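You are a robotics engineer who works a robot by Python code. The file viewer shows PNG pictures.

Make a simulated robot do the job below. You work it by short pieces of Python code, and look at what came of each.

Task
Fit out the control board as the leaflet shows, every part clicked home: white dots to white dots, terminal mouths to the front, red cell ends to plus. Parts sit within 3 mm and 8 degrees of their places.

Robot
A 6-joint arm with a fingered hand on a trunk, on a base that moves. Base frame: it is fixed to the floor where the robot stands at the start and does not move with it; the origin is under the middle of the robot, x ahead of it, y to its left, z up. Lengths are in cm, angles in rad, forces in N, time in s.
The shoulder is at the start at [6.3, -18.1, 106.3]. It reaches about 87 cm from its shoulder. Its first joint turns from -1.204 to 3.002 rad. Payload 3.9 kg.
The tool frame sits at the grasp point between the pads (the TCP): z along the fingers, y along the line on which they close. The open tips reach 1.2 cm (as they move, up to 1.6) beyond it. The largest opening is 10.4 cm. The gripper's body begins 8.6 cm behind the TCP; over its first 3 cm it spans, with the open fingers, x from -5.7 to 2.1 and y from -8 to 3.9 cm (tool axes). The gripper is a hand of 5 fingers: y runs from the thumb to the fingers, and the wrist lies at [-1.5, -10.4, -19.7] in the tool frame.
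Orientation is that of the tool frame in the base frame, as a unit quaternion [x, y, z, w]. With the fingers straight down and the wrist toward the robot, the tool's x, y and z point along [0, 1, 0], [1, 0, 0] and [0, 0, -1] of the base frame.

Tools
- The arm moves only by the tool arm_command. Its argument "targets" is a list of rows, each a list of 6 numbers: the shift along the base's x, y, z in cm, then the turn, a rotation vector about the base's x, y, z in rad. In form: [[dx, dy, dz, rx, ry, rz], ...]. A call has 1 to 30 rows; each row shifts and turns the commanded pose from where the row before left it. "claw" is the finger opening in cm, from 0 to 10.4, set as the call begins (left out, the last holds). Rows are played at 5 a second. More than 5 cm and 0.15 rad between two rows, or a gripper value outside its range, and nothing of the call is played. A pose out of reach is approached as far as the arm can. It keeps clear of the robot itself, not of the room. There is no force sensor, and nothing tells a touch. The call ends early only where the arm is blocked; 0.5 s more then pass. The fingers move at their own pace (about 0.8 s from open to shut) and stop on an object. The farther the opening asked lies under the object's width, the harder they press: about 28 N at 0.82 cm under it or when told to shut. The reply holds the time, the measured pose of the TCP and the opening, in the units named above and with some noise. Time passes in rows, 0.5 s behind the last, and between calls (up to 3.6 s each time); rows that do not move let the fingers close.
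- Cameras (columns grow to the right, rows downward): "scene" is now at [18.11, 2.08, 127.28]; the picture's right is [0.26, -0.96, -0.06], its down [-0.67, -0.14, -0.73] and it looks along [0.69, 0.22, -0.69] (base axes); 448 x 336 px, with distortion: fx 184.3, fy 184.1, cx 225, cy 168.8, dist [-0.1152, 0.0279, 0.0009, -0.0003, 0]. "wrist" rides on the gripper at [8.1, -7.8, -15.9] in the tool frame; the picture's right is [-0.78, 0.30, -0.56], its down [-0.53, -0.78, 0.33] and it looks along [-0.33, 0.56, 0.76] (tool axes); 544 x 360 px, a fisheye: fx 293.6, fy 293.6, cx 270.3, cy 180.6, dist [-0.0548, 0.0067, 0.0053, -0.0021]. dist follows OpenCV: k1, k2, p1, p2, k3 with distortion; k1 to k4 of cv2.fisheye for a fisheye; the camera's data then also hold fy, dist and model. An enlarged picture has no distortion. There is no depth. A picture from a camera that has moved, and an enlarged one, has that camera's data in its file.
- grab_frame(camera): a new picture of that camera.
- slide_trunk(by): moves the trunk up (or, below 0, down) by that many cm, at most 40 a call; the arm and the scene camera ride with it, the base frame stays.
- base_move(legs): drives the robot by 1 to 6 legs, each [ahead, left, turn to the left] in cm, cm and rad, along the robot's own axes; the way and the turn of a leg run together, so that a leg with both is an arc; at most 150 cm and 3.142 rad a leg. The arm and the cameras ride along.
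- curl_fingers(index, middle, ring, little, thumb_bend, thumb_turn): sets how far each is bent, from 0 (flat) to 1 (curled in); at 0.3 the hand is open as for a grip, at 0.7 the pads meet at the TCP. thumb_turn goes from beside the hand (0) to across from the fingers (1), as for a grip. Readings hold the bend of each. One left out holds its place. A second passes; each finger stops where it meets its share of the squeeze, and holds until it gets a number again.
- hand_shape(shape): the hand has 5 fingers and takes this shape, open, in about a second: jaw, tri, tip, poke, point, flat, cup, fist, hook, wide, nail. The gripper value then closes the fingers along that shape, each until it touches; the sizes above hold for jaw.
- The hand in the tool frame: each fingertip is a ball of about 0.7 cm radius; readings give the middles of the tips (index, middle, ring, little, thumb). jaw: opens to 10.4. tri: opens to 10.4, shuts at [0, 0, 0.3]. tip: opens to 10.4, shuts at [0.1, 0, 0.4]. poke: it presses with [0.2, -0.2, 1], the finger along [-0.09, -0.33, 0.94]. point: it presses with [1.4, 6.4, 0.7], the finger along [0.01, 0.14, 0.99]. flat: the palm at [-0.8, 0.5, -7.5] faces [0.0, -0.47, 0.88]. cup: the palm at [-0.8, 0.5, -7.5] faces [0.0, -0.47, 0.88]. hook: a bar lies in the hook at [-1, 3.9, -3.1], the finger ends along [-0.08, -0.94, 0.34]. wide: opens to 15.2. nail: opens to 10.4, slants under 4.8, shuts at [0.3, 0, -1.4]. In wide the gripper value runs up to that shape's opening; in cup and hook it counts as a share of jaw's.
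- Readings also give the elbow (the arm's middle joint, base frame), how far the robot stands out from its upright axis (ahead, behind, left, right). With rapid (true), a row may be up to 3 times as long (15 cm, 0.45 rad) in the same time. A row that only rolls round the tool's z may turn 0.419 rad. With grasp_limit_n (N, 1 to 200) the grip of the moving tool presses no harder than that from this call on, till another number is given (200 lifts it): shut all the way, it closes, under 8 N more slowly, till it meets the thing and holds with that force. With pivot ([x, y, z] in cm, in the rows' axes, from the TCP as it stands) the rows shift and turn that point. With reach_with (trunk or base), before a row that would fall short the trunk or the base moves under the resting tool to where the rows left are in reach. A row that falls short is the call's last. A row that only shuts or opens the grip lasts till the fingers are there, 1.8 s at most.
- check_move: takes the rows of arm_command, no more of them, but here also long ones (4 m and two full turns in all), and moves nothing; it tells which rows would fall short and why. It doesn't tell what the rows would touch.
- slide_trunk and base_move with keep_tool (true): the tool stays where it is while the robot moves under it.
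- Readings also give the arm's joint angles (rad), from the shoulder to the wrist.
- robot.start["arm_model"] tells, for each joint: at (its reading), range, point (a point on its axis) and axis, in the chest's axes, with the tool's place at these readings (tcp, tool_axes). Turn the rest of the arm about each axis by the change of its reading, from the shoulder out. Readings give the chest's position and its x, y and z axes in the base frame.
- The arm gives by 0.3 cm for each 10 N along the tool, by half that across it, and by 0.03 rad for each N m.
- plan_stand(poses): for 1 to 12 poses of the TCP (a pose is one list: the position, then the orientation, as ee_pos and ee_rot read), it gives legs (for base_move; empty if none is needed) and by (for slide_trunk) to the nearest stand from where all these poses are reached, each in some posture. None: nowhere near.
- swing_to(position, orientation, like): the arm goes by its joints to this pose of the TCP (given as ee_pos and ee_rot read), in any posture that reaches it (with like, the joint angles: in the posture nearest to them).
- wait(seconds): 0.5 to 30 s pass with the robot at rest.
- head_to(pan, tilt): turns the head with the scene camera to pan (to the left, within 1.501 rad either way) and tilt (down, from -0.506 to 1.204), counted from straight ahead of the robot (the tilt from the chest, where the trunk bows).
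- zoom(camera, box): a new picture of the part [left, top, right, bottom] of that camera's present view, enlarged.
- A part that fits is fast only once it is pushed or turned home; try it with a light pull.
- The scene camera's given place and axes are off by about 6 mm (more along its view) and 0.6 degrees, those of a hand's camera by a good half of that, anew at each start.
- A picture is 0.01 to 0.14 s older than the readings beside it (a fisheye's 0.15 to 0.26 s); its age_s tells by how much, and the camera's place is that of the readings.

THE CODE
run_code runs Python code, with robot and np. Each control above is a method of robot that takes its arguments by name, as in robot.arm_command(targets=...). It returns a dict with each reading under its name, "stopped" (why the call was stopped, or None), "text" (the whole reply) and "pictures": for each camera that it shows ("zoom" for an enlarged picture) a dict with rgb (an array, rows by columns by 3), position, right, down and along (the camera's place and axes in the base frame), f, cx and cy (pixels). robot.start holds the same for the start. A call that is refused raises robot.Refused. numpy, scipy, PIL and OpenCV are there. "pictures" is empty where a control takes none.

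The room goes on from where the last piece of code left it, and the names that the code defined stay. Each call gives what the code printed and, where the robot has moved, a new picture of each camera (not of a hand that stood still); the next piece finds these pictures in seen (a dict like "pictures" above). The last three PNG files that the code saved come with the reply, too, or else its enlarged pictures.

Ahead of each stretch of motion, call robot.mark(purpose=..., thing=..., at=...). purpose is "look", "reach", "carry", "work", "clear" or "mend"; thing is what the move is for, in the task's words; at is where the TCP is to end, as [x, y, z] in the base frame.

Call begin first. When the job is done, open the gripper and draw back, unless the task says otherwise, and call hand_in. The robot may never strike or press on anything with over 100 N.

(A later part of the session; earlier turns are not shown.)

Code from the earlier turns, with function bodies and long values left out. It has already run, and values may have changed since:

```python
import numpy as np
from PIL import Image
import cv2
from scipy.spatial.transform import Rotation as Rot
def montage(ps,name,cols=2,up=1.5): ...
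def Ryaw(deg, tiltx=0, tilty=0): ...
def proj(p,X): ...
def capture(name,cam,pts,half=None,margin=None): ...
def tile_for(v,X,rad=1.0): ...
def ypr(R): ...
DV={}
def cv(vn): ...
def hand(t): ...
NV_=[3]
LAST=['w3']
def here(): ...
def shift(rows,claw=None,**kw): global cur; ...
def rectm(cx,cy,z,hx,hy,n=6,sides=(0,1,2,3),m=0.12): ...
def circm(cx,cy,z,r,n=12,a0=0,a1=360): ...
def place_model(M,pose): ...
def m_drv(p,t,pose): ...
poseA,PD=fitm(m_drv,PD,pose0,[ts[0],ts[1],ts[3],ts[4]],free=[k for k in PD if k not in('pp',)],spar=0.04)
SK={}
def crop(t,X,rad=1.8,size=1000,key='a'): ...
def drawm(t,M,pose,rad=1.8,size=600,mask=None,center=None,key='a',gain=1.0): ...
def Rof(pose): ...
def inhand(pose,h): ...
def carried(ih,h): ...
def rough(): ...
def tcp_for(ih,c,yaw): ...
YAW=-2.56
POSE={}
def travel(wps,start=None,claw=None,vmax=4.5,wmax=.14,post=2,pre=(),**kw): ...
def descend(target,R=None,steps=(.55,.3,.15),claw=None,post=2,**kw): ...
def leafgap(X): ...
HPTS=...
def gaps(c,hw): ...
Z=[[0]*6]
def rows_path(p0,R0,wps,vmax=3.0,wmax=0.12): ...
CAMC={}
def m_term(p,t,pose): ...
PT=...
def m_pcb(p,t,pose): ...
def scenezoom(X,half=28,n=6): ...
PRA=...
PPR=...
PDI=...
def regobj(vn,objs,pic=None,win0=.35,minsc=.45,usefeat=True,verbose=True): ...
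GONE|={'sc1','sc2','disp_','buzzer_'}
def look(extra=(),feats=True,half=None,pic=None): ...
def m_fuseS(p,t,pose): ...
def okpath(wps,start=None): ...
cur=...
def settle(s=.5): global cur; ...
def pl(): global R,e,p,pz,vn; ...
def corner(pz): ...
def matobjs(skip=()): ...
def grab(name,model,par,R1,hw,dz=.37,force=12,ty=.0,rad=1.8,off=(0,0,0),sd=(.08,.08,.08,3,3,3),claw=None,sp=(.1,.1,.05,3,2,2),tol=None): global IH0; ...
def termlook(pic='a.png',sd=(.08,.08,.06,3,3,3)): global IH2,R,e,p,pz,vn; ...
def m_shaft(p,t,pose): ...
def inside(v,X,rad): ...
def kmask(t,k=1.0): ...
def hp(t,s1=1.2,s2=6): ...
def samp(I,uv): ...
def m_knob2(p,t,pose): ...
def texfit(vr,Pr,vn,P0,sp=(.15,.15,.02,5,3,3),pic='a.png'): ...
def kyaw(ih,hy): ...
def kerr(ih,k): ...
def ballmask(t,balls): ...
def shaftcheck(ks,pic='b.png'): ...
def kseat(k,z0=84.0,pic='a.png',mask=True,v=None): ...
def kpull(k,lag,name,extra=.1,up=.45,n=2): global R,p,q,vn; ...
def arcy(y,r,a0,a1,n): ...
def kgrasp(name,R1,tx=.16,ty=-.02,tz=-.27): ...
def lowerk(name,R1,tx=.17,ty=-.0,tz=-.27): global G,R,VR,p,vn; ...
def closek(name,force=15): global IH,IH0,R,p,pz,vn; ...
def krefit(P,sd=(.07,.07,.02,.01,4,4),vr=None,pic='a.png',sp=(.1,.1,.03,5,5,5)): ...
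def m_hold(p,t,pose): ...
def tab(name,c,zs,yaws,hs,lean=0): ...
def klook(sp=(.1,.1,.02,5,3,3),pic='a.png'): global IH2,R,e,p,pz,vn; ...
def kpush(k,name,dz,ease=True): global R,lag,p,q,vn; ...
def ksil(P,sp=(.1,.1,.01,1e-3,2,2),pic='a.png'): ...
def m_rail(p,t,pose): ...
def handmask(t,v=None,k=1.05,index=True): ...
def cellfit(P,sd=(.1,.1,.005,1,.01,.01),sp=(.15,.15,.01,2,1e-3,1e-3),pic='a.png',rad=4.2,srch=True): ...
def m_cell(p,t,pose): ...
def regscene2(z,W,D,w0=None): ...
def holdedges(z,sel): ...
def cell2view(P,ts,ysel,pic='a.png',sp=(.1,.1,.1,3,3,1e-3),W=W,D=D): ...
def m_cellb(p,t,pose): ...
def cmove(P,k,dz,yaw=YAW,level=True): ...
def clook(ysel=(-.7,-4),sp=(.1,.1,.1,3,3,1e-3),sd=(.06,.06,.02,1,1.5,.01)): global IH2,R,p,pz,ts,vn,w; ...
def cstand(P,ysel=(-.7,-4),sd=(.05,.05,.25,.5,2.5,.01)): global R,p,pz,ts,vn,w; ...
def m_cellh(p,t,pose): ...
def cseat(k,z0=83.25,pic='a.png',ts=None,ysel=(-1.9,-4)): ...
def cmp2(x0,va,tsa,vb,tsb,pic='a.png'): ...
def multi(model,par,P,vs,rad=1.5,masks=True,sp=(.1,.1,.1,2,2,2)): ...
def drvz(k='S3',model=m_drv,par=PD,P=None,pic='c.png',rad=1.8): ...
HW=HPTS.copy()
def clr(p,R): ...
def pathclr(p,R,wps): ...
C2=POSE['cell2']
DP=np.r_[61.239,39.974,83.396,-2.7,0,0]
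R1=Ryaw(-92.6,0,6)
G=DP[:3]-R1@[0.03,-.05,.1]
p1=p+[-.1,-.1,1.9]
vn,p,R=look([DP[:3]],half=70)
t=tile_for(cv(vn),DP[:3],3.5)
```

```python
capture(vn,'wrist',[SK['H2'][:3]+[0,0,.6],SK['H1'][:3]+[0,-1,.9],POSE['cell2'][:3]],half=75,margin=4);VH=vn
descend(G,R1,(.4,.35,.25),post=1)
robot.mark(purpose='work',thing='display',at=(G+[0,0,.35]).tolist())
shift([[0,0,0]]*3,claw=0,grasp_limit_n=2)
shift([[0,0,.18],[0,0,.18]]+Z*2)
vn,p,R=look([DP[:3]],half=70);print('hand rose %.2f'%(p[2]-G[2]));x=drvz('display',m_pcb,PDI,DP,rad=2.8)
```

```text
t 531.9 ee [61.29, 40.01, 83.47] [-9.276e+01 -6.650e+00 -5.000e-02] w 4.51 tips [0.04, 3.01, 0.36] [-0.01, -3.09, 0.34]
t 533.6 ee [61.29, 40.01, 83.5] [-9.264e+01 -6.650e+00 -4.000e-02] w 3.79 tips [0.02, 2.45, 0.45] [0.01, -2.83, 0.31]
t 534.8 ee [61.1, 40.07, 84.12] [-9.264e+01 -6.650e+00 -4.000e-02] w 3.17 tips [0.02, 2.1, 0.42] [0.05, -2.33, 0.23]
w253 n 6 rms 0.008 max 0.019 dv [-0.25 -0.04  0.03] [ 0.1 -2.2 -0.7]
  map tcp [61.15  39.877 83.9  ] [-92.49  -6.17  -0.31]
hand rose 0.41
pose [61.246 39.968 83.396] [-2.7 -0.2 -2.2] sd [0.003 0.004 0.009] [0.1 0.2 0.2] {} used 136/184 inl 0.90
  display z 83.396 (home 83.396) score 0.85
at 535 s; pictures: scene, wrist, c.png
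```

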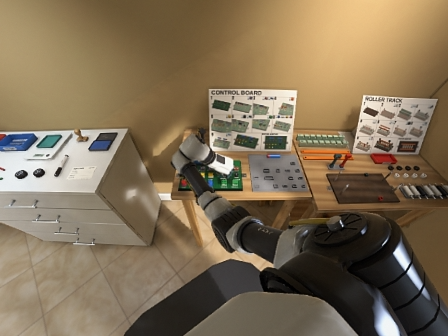

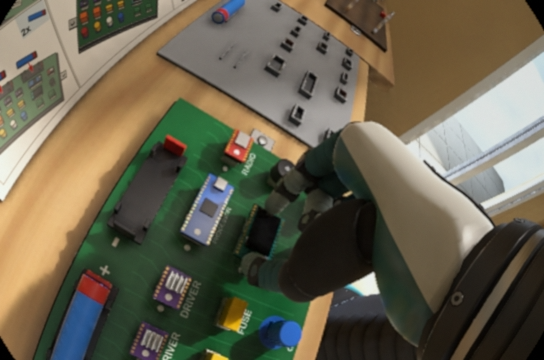

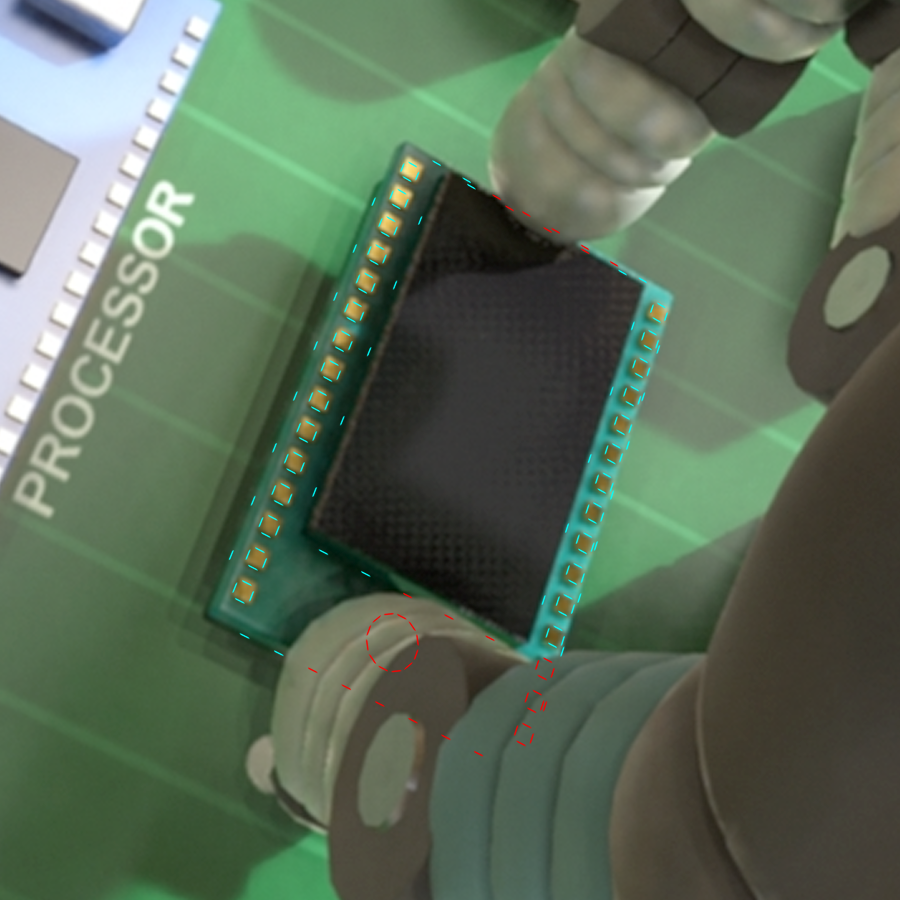

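```python
p,R=here();R1=Ryaw(-92.4,0,10);C2=POSE['cell2'];G=C2[:3]+[0,0,.42]-R1@[0.03,-.05,.37]
robot.mark(purpose='reach',thing='second cell',at=G.tolist())
shift([[0,0,.3],[.2,-.1,1.6]],claw=4.0,grasp_limit_n=12)
p1=p+[.2,-.1,1.9]
wps=[(np.r_[G[:2]+[-1.3,2.7],85.7],R1),(G+[0,0,2.4],R1),(G+[0,0,1.5],R1)]
travel(wps,start=(p1,R),claw=7.2,post=1);settle()
SKIP=set();vn,p,R=look([C2[:3]],half=90);x=cellfit(C2,rad=5.0);print((R.T@(x[:3]-p)).round(3));gaps(x[:3],3.24)
```

```text
t 535.7 ee [61.43, 39.77, 85.96] [-9.264e+01 -6.650e+00 -4.000e-02] w 4.09 tips [0.01, 2.71, 0.4] [0.07, -2.8, 0.2]
t 537.7 ee [73.42, 14.7, 84.18] [-92.75 -10.33   0.1 ] w 6.96 tips [-0.01, 4.3, 0.36] [0.02, -4.41, 0.28]
  q [ 0.64  0.51  0.    0.82 -0.25 -1.54  1.93]
w254 dv [ 0.08  0.03 -0.08] [ 0.7 -2.3  3.5] cell2 0.01 nlong 0.01 nDi 0.01 | tcp [73.438 14.553 84.068] [-92.62 -10.23  -0.15]
pose [73.432 14.591 81.776] [177.4  -0.    0. ] sd [0.005 0.005 0.009] [0.1 0.  0. ] {} used 58/72 inl 0.78
  moved [ 0.007 -0.001 -0.   ] [-0.2 -0.   0. ] score 0.92
[-0.414 -0.025  2.254]
  part in tool [-0.41 -0.02  2.25] gap index 0.38 thumb 0.40
at 538 s; pictures: scene, wrist, a.png
```

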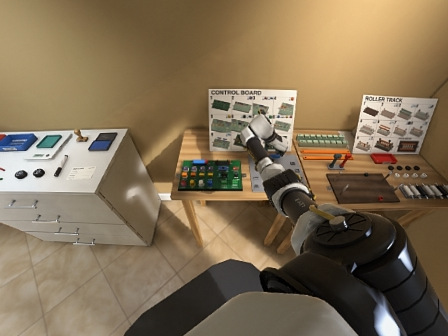

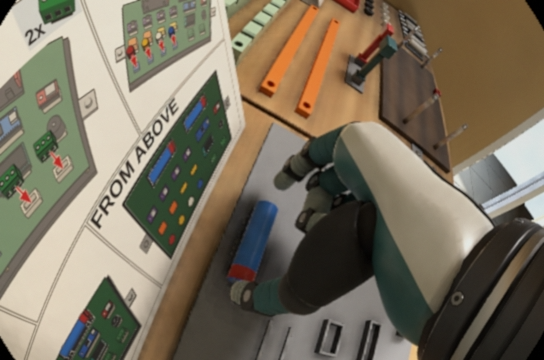

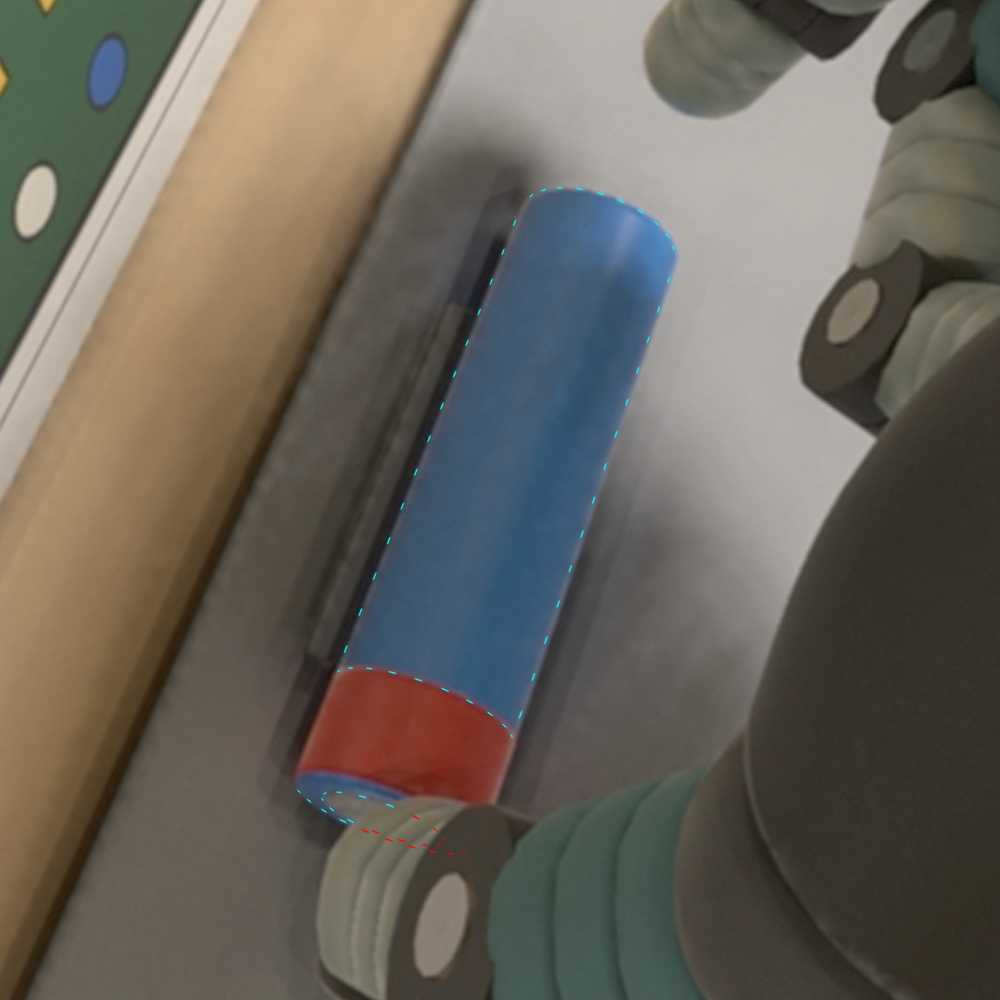

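```python
POSE['cell2']=C2=x;G=C2[:3]-R1@[0.02,-.04,.66]
descend(G,R1,(.35,.3,.2,.15),post=1);settle()
vn,p,R=look([C2[:3]],half=90);x=cellfit(C2,rad=5.0);print((R.T@(x[:3]-p)).round(3));gaps(x[:3],3.24)
```

```text
t 539.9 ee [73.18, 14.68, 82.68] [-92.69 -10.32  -0.47] w 6.96 tips [-0.01, 4.3, 0.36] [0.02, -4.41, 0.28]
w255 dv [-0.11  0.04 -0.14] [ 1.7 -3.4  4.4] cell2 0.01 nlong 0.01 nDi 0.01 | tcp [73.21  14.464 82.486] [-92.62 -10.13  -0.64]
pose [73.43  14.592 81.777] [177.5  -0.    0. ] sd [0.004 0.005 0.009] [0.1 0.  0. ] {} used 60/72 inl 0.80
  moved [-0.002  0.001  0.001] [0.2 0.  0. ] score 0.97
[ 0.087 -0.14   0.735]
  part in tool [ 0.09 -0.14  0.74] gap index 0.50 thumb 0.28
at 540 s; pictures: scene, wrist, a.png
```

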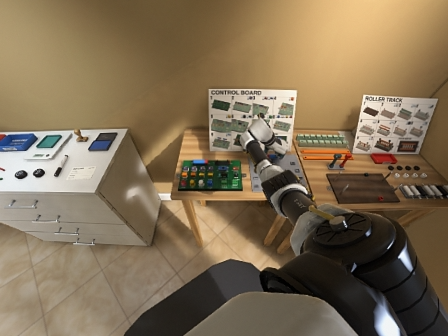

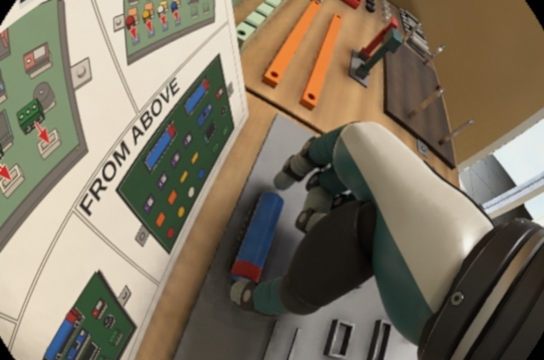

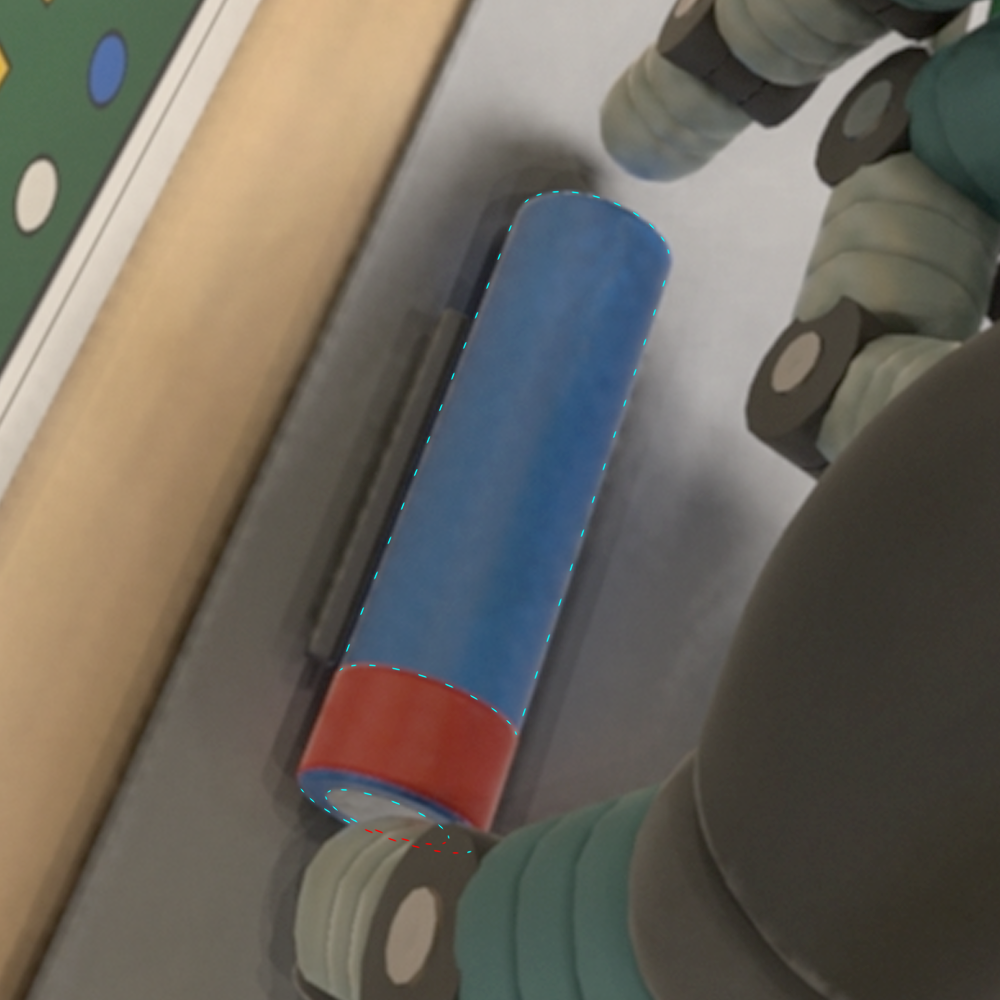

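```python
x0=x.copy();IH0=inhand(x0,here());SKIP={'cell2'}
shift(Z,claw=0,grasp_limit_n=10);GONE.add('cell2')
vn,p,R=look([x0[:3]],half=90);pz=cellfit(x0,sd=(.05,.1,.01,1,.5,.01),sp=(.1,.15,.01,2,.3,1e-3),rad=5);IH=inhand(pz,here());print(IH[0].round(3))
```

```text
t 541.7 ee [73.16, 14.65, 82.7] [-92.68 -10.32  -0.36] w 5.97 tips [0.02, 3.69, 0.48] [-0.02, -3.76, 0.26]
w256 dv [-0.06 -0.   -0.18] [-0.6 -7.6  3.1] nlong 0.01 nDi 0.01 | tcp [73.242 14.493 82.54 ] [-92.51 -10.27  -0.33]
pose [73.462 14.487 81.778] [177.5   0.6   0. ] sd [0.005 0.007 0.01 ] [0.1 0.2 0. ] {} used 48/72 inl 0.81
  moved [ 0.032 -0.105  0.001] [-0.1  0.6 -0. ] score 0.76
[ 0.081 -0.002  0.789]
at 542 s; pictures: scene, wrist, a.png
```

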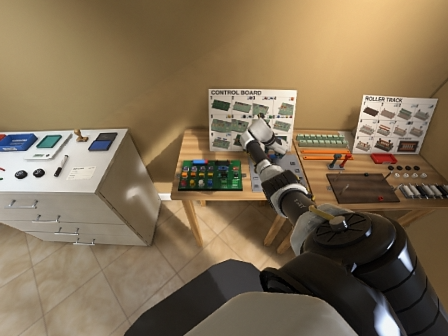

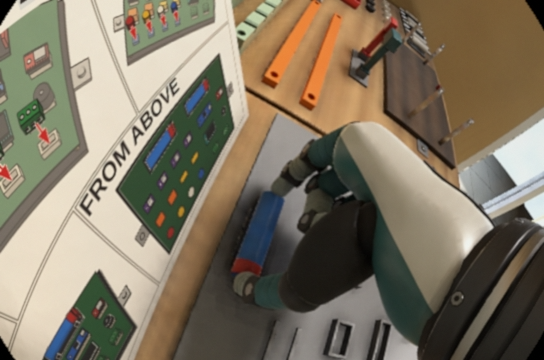

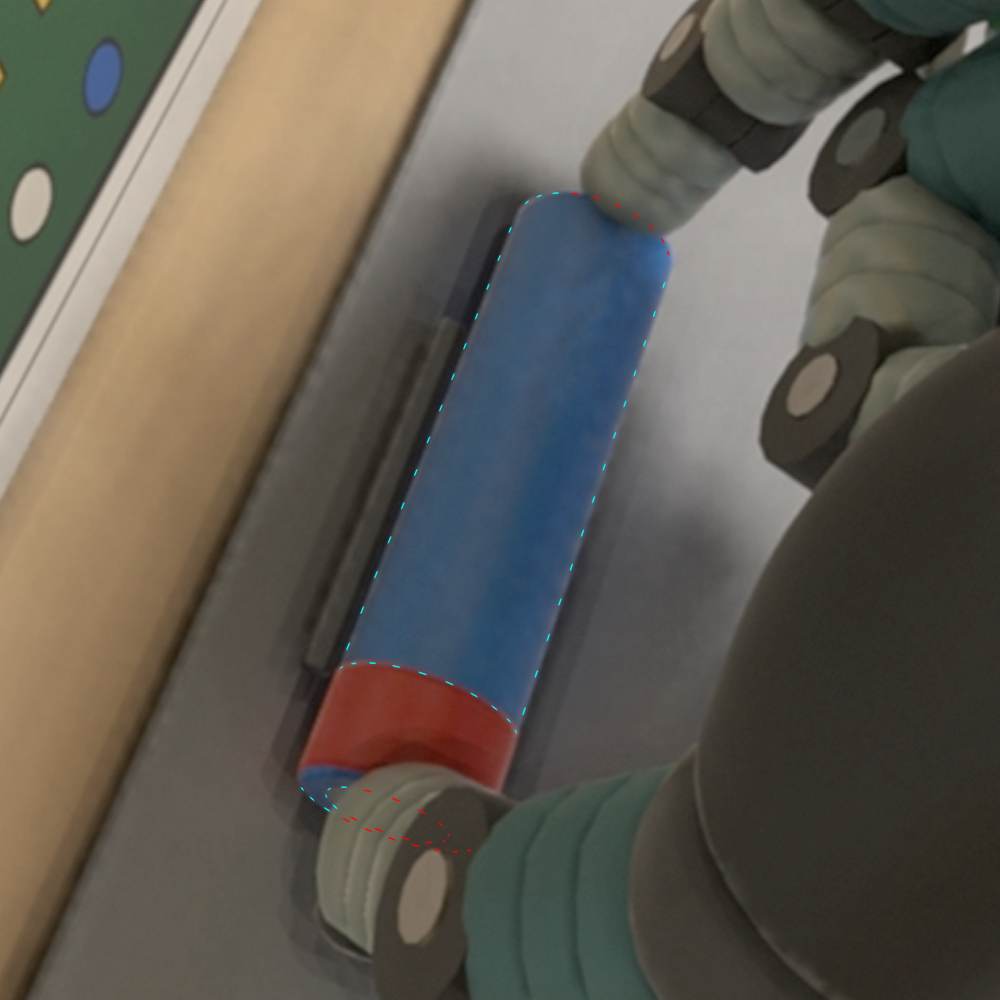

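```python
t=tile_for(cv(vn),pz[:3],3.8);im,A=crop(t,pz[:3],5.2,1300,'a');im=(255*(im/255.)**(1/1.6)).astype(np.uint8).copy();Pj=lambda X:proj(t,np.array(X))@A[:,:2].T+A[:,2]
for s in(-1,1):
    Wc,_=place_model(arcy(s*3.24,.885,0,2*np.pi,40),pz)
    for u in Pj(Wc):cv2.circle(im,(int(u[0]),int(u[1])),1,(0,255,255),-1)
tips=np.array(cur['fingertips'])
for i in(0,4):
    X=p+R@tips[i];d=(X-t['position']);d/=np.linalg.norm(d);a=np.cross(d,[0,0,1]);a/=np.linalg.norm(a);b=np.cross(d,a)
    for u in Pj([X+.7*(np.cos(k)*a+np.sin(k)*b) for k in np.linspace(0,6.28,40)]+[X]):cv2.circle(im,(int(u[0]),int(u[1])),1,(255,255,0),-1)
    print('tip in cell frame',(Rof(pz).T@(X-pz[:3])).round(2))
montage([im[100:550,600:1050],im[800:1250,300:750]],'a.png',2,1.7)
```

```text
tip in cell frame [0.11 3.69 0.33]
tip in cell frame [ 0.2  -3.76  0.47]
at 542 s; pictures: a.png
```

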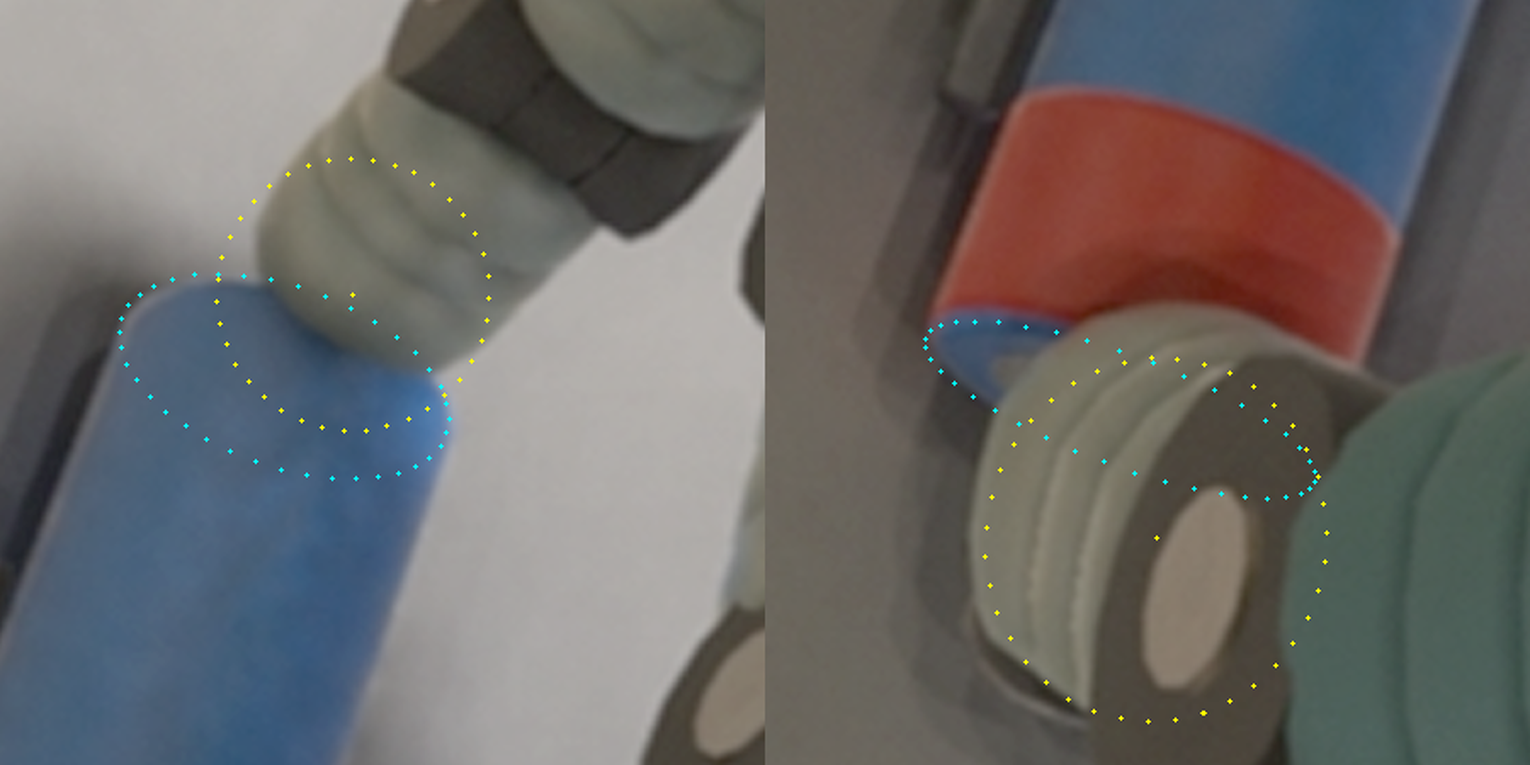

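```python
p,R=here();robot.mark(purpose='reach',thing='second cell',at=(p-[0,0,.35]).tolist())
d=R@[.04,0,.37]
shift([[0,0,0],d/2,d/2,[0,0,0]],claw=0,grasp_limit_n=1)
shift(Z,claw=0,grasp_limit_n=10)
x0=pz.copy();x0[4]=0
vn,p,R=look([x0[:3]],half=90);pz=cellfit(x0,sd=(.05,.1,.01,1,.5,.01),sp=(.1,.15,.01,2,.3,1e-3),rad=5);IH=inhand(pz,here());print(IH[0].round(3))
```

```text
t 543.0 ee [73.26, 14.68, 82.44] [-92.68 -10.2   -0.35] w 6.16 tips [-0.03, 3.7, 0.39] [0.02, -3.94, 0.34]
t 543.7 ee [73.23, 14.72, 82.41] [-92.79 -10.2   -0.36] w 6.05 tips [-0.03, 3.7, 0.39] [0.03, -3.76, 0.3]
w257 dv [-0.05 -0.25 -0.08] [ -0.6 -10.4   5. ] nlong 0.01 nDi 0.01 | tcp [73.272 14.492 82.323] [-92.54 -10.4   -0.3 ]
pose [73.473 14.467 81.781] [177.6   0.4   0. ] sd [0.005 0.007 0.01 ] [0.1 0.2 0. ] {} used 46/72 inl 0.80
  moved [ 0.01  -0.02   0.003] [ 0.2  0.4 -0. ] score 0.77
[0.1   0.018 0.569]
at 544 s; pictures: scene, wrist, a.png
```

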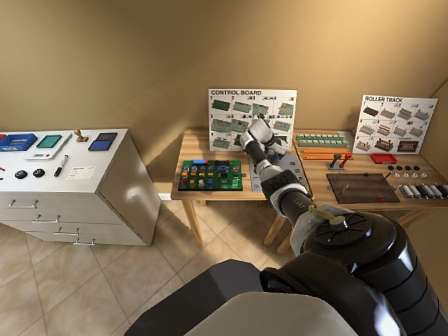

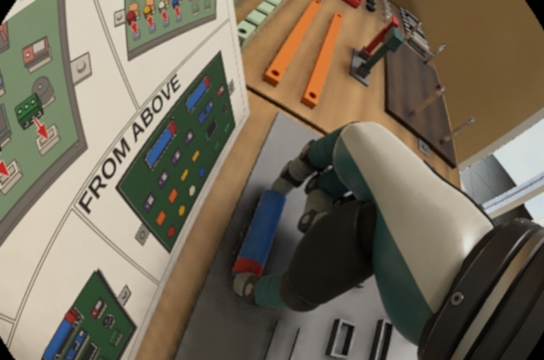

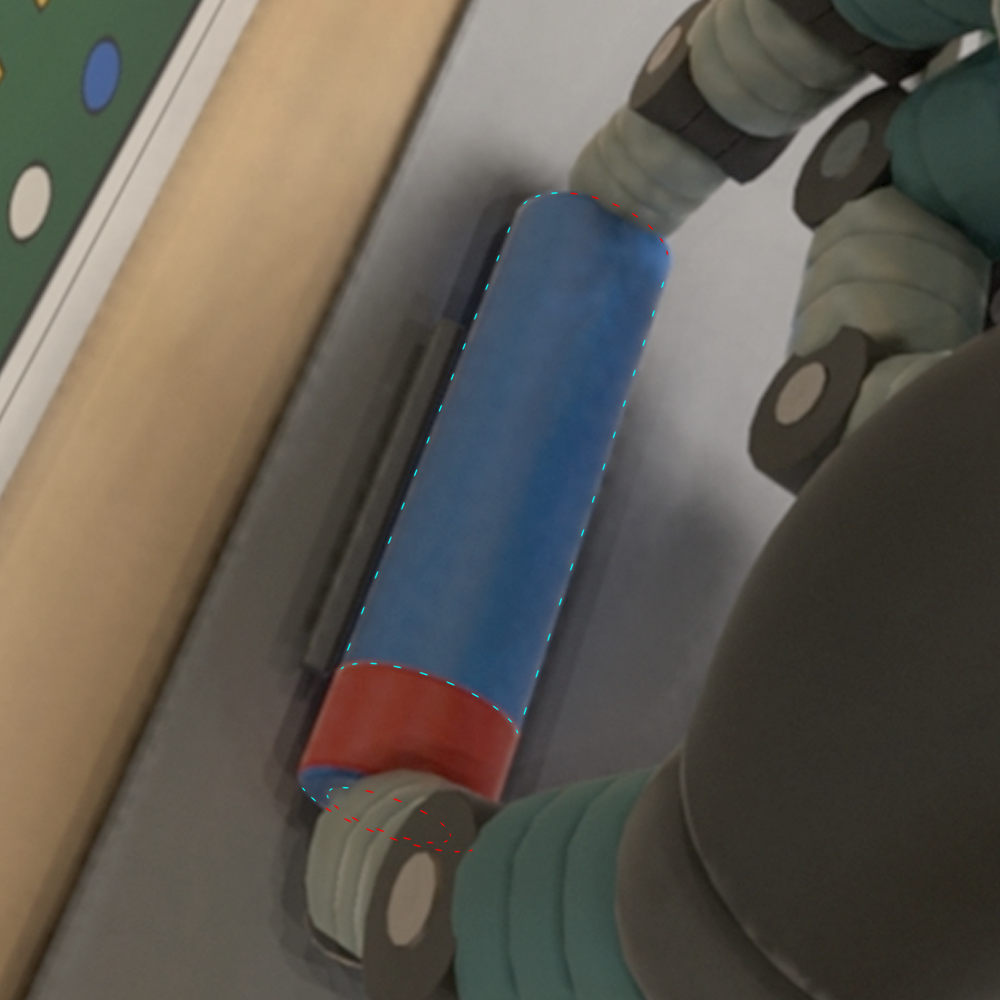

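```python
a=IH[1][:,1];zz=np.array([0,0,-1.]);zz-=a*(a@zz);zz/=np.linalg.norm(zz);IH=(np.array([.09,.01,.54]),np.c_[np.cross(a,zz),a,zz])
KK='H2';tp,tR=tcp_for(IH,np.r_[SK[KK][:2],85.05],YAW);print(tp,ypr(tR))
p,R=here()
wps=[(p+[0,0,.5],R,.5),(p+[0,0,1.6],R),(p+[-1.2,2,3.9],Ryaw(-76.5,0,9)),(np.r_[70.4,27,86.8],Ryaw(-1,0,4.5)),(np.r_[tp[:2]+[0,-1.3],86.7],Ryaw(74.5)),(tp+[0,0,.5],tR),(tp,tR)]
print(okpath(wps),pathclr(p,R,wps),len(rows_path(p,R,wps,4.5,.149)))
robot.mark(purpose='carry',thing='second cell',at=(tp-[0,0,1.1]).tolist())
travel(wps,wmax=.149);settle();zc=None
vn,p,R=look([carried(IH,rough())[:3],SK[KK][:3]+[0,0,.6]],half=90)
pz=cellfit(carried(IH,here()),sd=(.08,.08,.02,1,1,.01),sp=(.1,.1,.03,2,2,1e-3),rad=5);IH2=inhand(pz,here());print(IH2[0].round(3))
z=scenezoom(SK[KK][:3]+[0,0,1.5],24,6);Image.fromarray(cv2.resize(np.clip(z['rgb'],0,255).astype(np.uint8),(1200,900),interpolation=cv2.INTER_CUBIC)).save('b.png')
```

```text
[69.45995334 40.06089032 85.58994254] [ 8.737e+01 -1.000e-02  2.900e-01]
ok 3.8 25
t 549.3 ee [69.13, 40.25, 85.53] [87.14 -0.12  0.23] w 6.06 tips [-0.03, 3.7, 0.39] [0.03, -3.76, 0.3]
  q [ 0.68  0.49  0.    1.08  0.98 -1.51 -1.14]
w258 n 4 rms 0.071 max 0.138 dv [-0.46  0.22  1.4 ] [ 2.2 -3.  -1.8]
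  map tcp [69.362 40.883 83.979] [87.62 -0.41  0.44]
pose [69.189 40.881 83.463] [-2.8 -0.1 -0.4] sd [0.012 0.012 0.025] [0.1 0.3 0. ] {} used 48/72 inl 0.83
  moved [-0.088 -0.019  0.025] [-0.5 -0.2 -0. ] score 0.88
[ 0.177 -0.013  0.514]
at 550 s; pictures: scene, wrist, a.png, b.png
```

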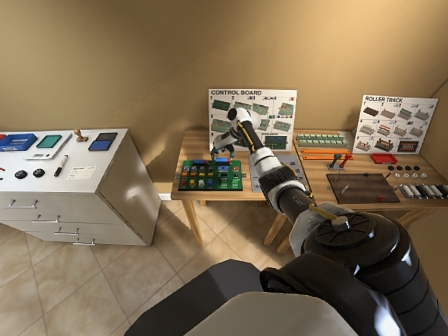

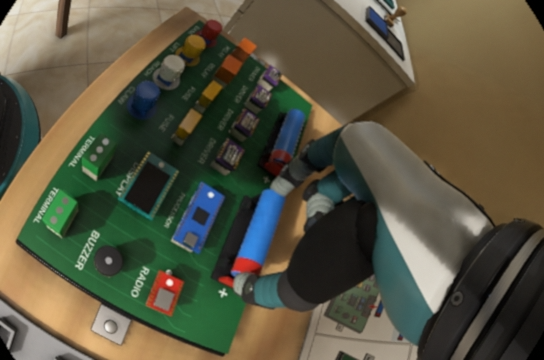

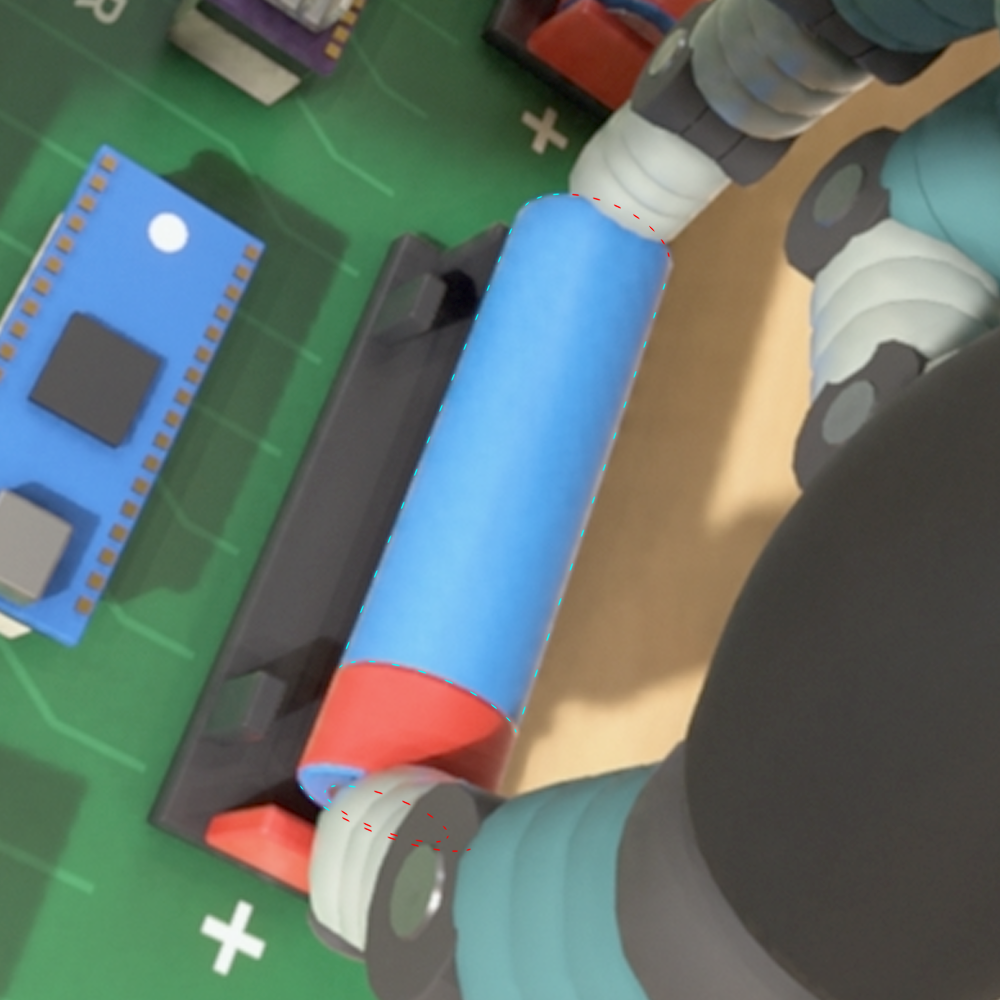

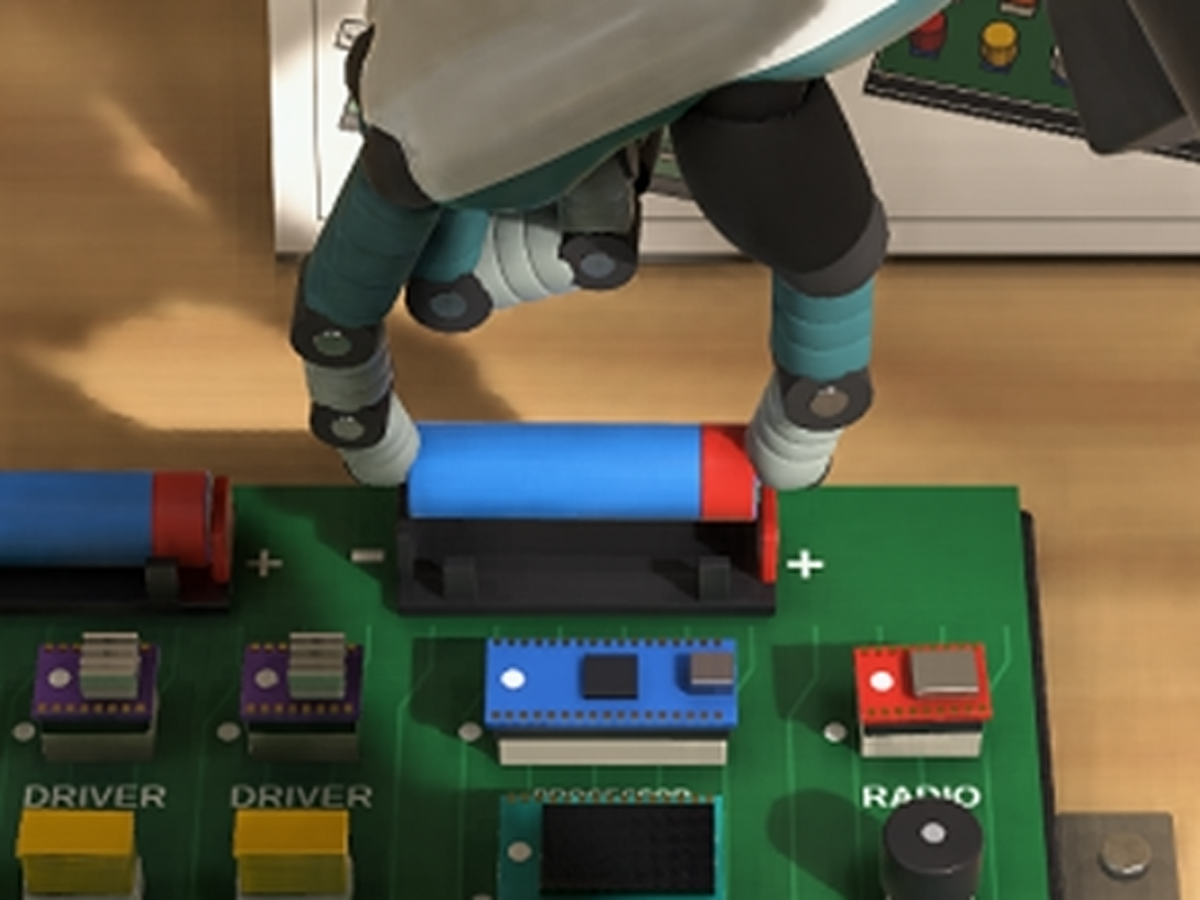

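```python
BO={'proc':(m_pcb,PPR,np.r_[65.258,39.799,83.381,-2.4,.1,-.5]),'radio':(m_pcb,PRA,np.r_[64.993,34.075,83.39,.4,.1,-1.4]),'disp':(m_pcb,PDI,DP+[0,0,0,0,0,-1.7]),
    'S4':(m_drv,PD,np.r_[65.512,45.46,83.39,-2.7,-.2,-1.1]),'S3':(m_drv,PD,np.r_[65.678,49.245,83.39,-2.9,-.5,-1.2]),
    'T1':(m_term,PT,np.r_[SK['T1'][:2],84.085,YAW,0,0]),'T2':(m_term,PT,np.r_[57.052,35.222,84.085,-3.,0,-.5])}
def relook_b(v):
    DV[v]=np.r_[.05,.1,0,0,-1e-3,-1e-3];CAMC.clear();r=regobj(v,BO,win0=.5);LAST[0]=v;return hand(cv(v)['full'])
capture(vn,'wrist',[o[2][:3] for o in BO.values()],half=60,margin=2.5)
p,R=relook_b(vn)
pz=cellfit(carried(IH,here()),sd=(.08,.08,.02,1,1,.01),sp=(.1,.1,.03,2,2,1e-3),rad=5,pic=None)
SZC=[69.4,41.5,83.3];z=scenezoom(SZC,24,8);CAMC.clear()
W,D=holdedges(z,lambda W:(W[:,1]<45)&(W[:,0]<69.2)&(W[:,2]<83.3)|((W[:,1]>45)&(W[:,1]<47.2)))
Wp,Dp=zip(*[place_model(rectm(0,0,0,BO[k][1]['hx'],BO[k][1]['hy'],6,(0,1,3))+circm(0,BO[k][1]['dy'],.03,.2,8),BO[k][2]) for k in('proc','radio','S4')])
W=np.vstack([W,*Wp]);D=np.vstack([D,*Dp]);ts,w=regscene2(z,W,D)
pz2=cell2view(pz,ts,(2.9,-2.9),W=W,D=D);IH2=inhand(pz2,here());print(IH2[0].round(3),'err',(SK[KK]-pz2)[:2].round(3))
```

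```text
w258 dv [-0.01  0.22 -0.05] [-4.8  1.1 -4.8] proc 0.00 radio 0.01 disp 0.01 S4 0.01 S3 0.01 T1 0.02 T2 0.02 | tcp [69.33  40.111 85.352] [87.45 -0.8   0.17]
pose [69.156 40.102 84.849] [-3.  -0.3 -0.8] sd [0.012 0.012 0.024] [0.1 0.3 0. ] {} used 48/72 inl 0.90
  moved [-0.092 -0.024  0.038] [-0.5 -0.2 -0. ] score 0.88
scene reg [  3.94  -6.29 -11.61] n 146 inl 0.77
pose [69.191 40.143 84.763] [-2.9  0.2 -0.8] sd [0.008 0.007 0.013] [0.1 0.2 0. ] {} used 97/146 inl 0.81
[0.149 0.024 0.587] err [ 0.18  -0.066]
at 550 s; pictures: a.png
```

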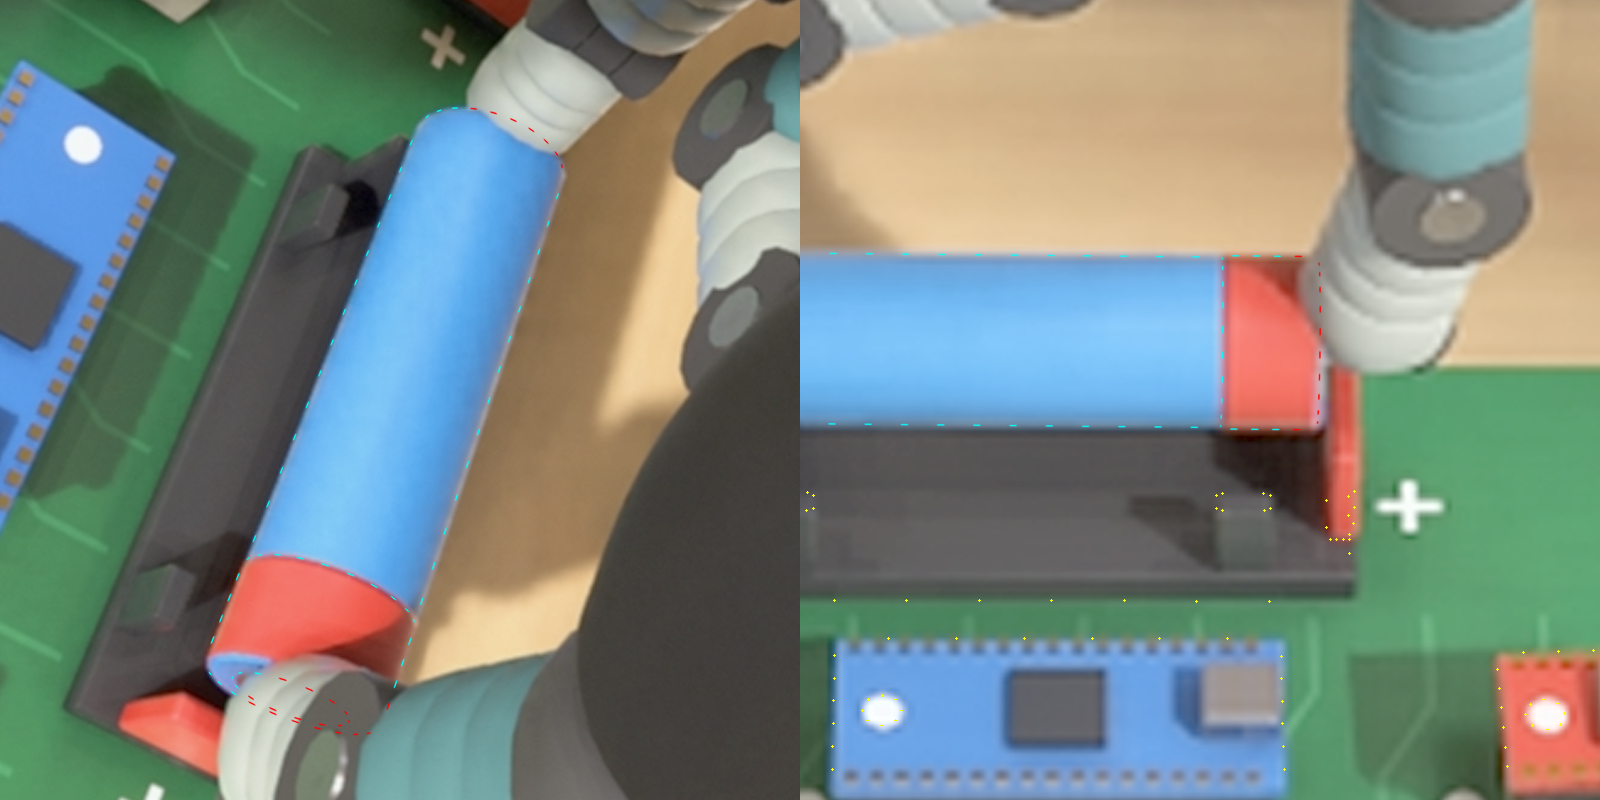

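```python
def c2look(sd=(.06,.06,.02,1,1.5,.01)):
    global vn,p,R,pz,IH2,ts,w
    NV_[0]+=1;vn='w%d'%NV_[0];P=carried(IH,rough())
    capture(vn,'wrist',[P[:3]],half=90,margin=2.0);capture(vn,'wrist',[o[2][:3] for o in BO.values()],half=60,margin=2.5);p,R=relook_b(vn)
    if zc:print('lag %.2f'%(p[2]-zc))
    P=cellfit(carried(IH,here()),sd=sd,sp=(.1,.1,.02,2,2,1e-3),pic=None)
    z=scenezoom(SZC,24,8);ts,w=regscene2(z,W,D);pz=cell2view(P,ts,(2.9,-2.9),W=W,D=D);IH2=inhand(pz,here())
    print('  in hand',IH2[0].round(3),'err',(SK[KK]-pz)[:2].round(3),'yaw err %.1f pitch %.1f z %.2f'%(YAW-pz[3],pz[4],pz[2]))
P=pz2.copy();P[:3]=[69.18,40.133,84.785];P[4]=0;IH=inhand(P,here());e=SK[KK][:2]-P[:2]
shift([[e[0],e[1]+.005,-.15]]+Z);settle();c2look()
```

```text
t 550.4 ee [69.21, 40.35, 85.32] [87.14 -0.    0.11] w 6.06 tips [-0.03, 3.7, 0.39] [0.03, -3.76, 0.3]
w259 dv [-0.    0.17 -0.1 ] [-4.8  0.5 -5.1] proc 0.01 radio 0.01 disp 0.01 S4 0.01 S3 0.00 T1 0.02 T2 0.02 | tcp [69.487 40.093 85.254] [87.42 -0.84  0.14]
pose [69.335 40.104 84.704] [-2.9 -0.3 -0.8] sd [0.01  0.011 0.019] [0.2 0.3 0. ] {} used 48/72 inl 0.75
  moved [-0.002 -0.011  0.017] [-0.  -0.2  0. ] score 0.89
scene reg [  3.94  -6.27 -11.63] n 148 inl 0.76
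pose [69.365 40.141 84.623] [-2.8  0.4 -0.8] sd [0.008 0.008 0.014] [0.1 0.3 0. ] {} used 97/146 inl 0.82
  in hand [0.133 0.041 0.63 ] err [ 0.005 -0.063] yaw err 0.3 pitch 0.4 z 84.62
at 551 s; pictures: scene, wrist, a.png
```

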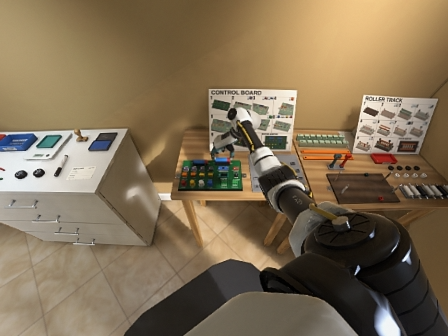

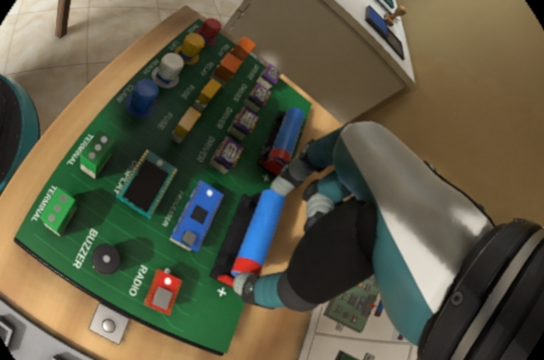

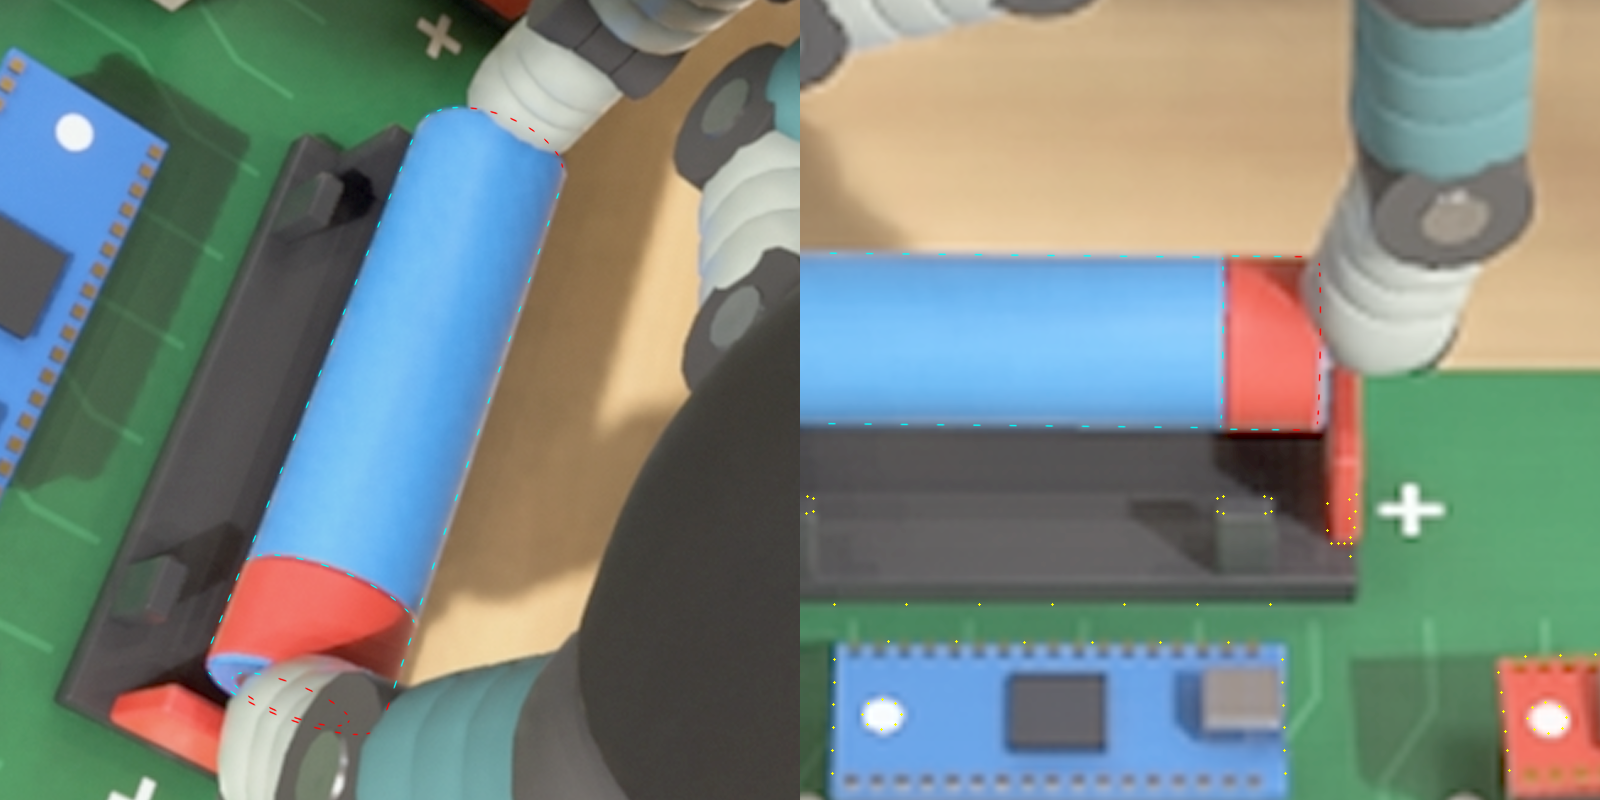

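```python
P=pz.copy();P[:3]=[69.357,40.13,84.645];P[4]=0;IH=inhand(P,here());p,R=here();zc=p[2]-.75
shift([[.01,-.05,0],[0,0,-.15],[0,0,-.2],[0,0,-.2],[0,0,-.2]]+Z);settle();c2look(sd=(.06,.06,.05,1,3,.01))
```

```text
t 552.3 ee [69.26, 40.3, 84.72] [87.14 -0.    0.11] w 6.06 tips [-0.03, 3.7, 0.39] [0.03, -3.76, 0.3]
w260 dv [ 0.01  0.2  -0.17] [-1.9  1.6 -5.3] proc 0.01 radio 0.01 disp 0.01 S4 0.01 S3 0.01 T1 0.02 T2 0.03 | tcp [69.517 40.045 84.577] [87.42 -0.85  0.23]
lag 0.07
pose [69.417 40.079 83.985] [-2.3  0.1 -0.8] sd [0.011 0.012 0.019] [0.2 0.3 0. ] {} used 45/72 inl 0.60
  moved [ 0.03  -0.004  0.017] [ 0.6  0.  -0. ] score 0.86
scene reg [  4.28  -6.38 -11.9 ] n 149 inl 0.74
pose [69.414 40.079 83.982] [-2.4  0.3 -0.8] sd [0.008 0.008 0.014] [0.1 0.2 0. ] {} used 94/146 inl 0.81
  in hand [0.113 0.026 0.594] err [-0.043 -0.001] yaw err -0.2 pitch 0.3 z 83.98
at 553 s; pictures: scene, wrist, a.png
```

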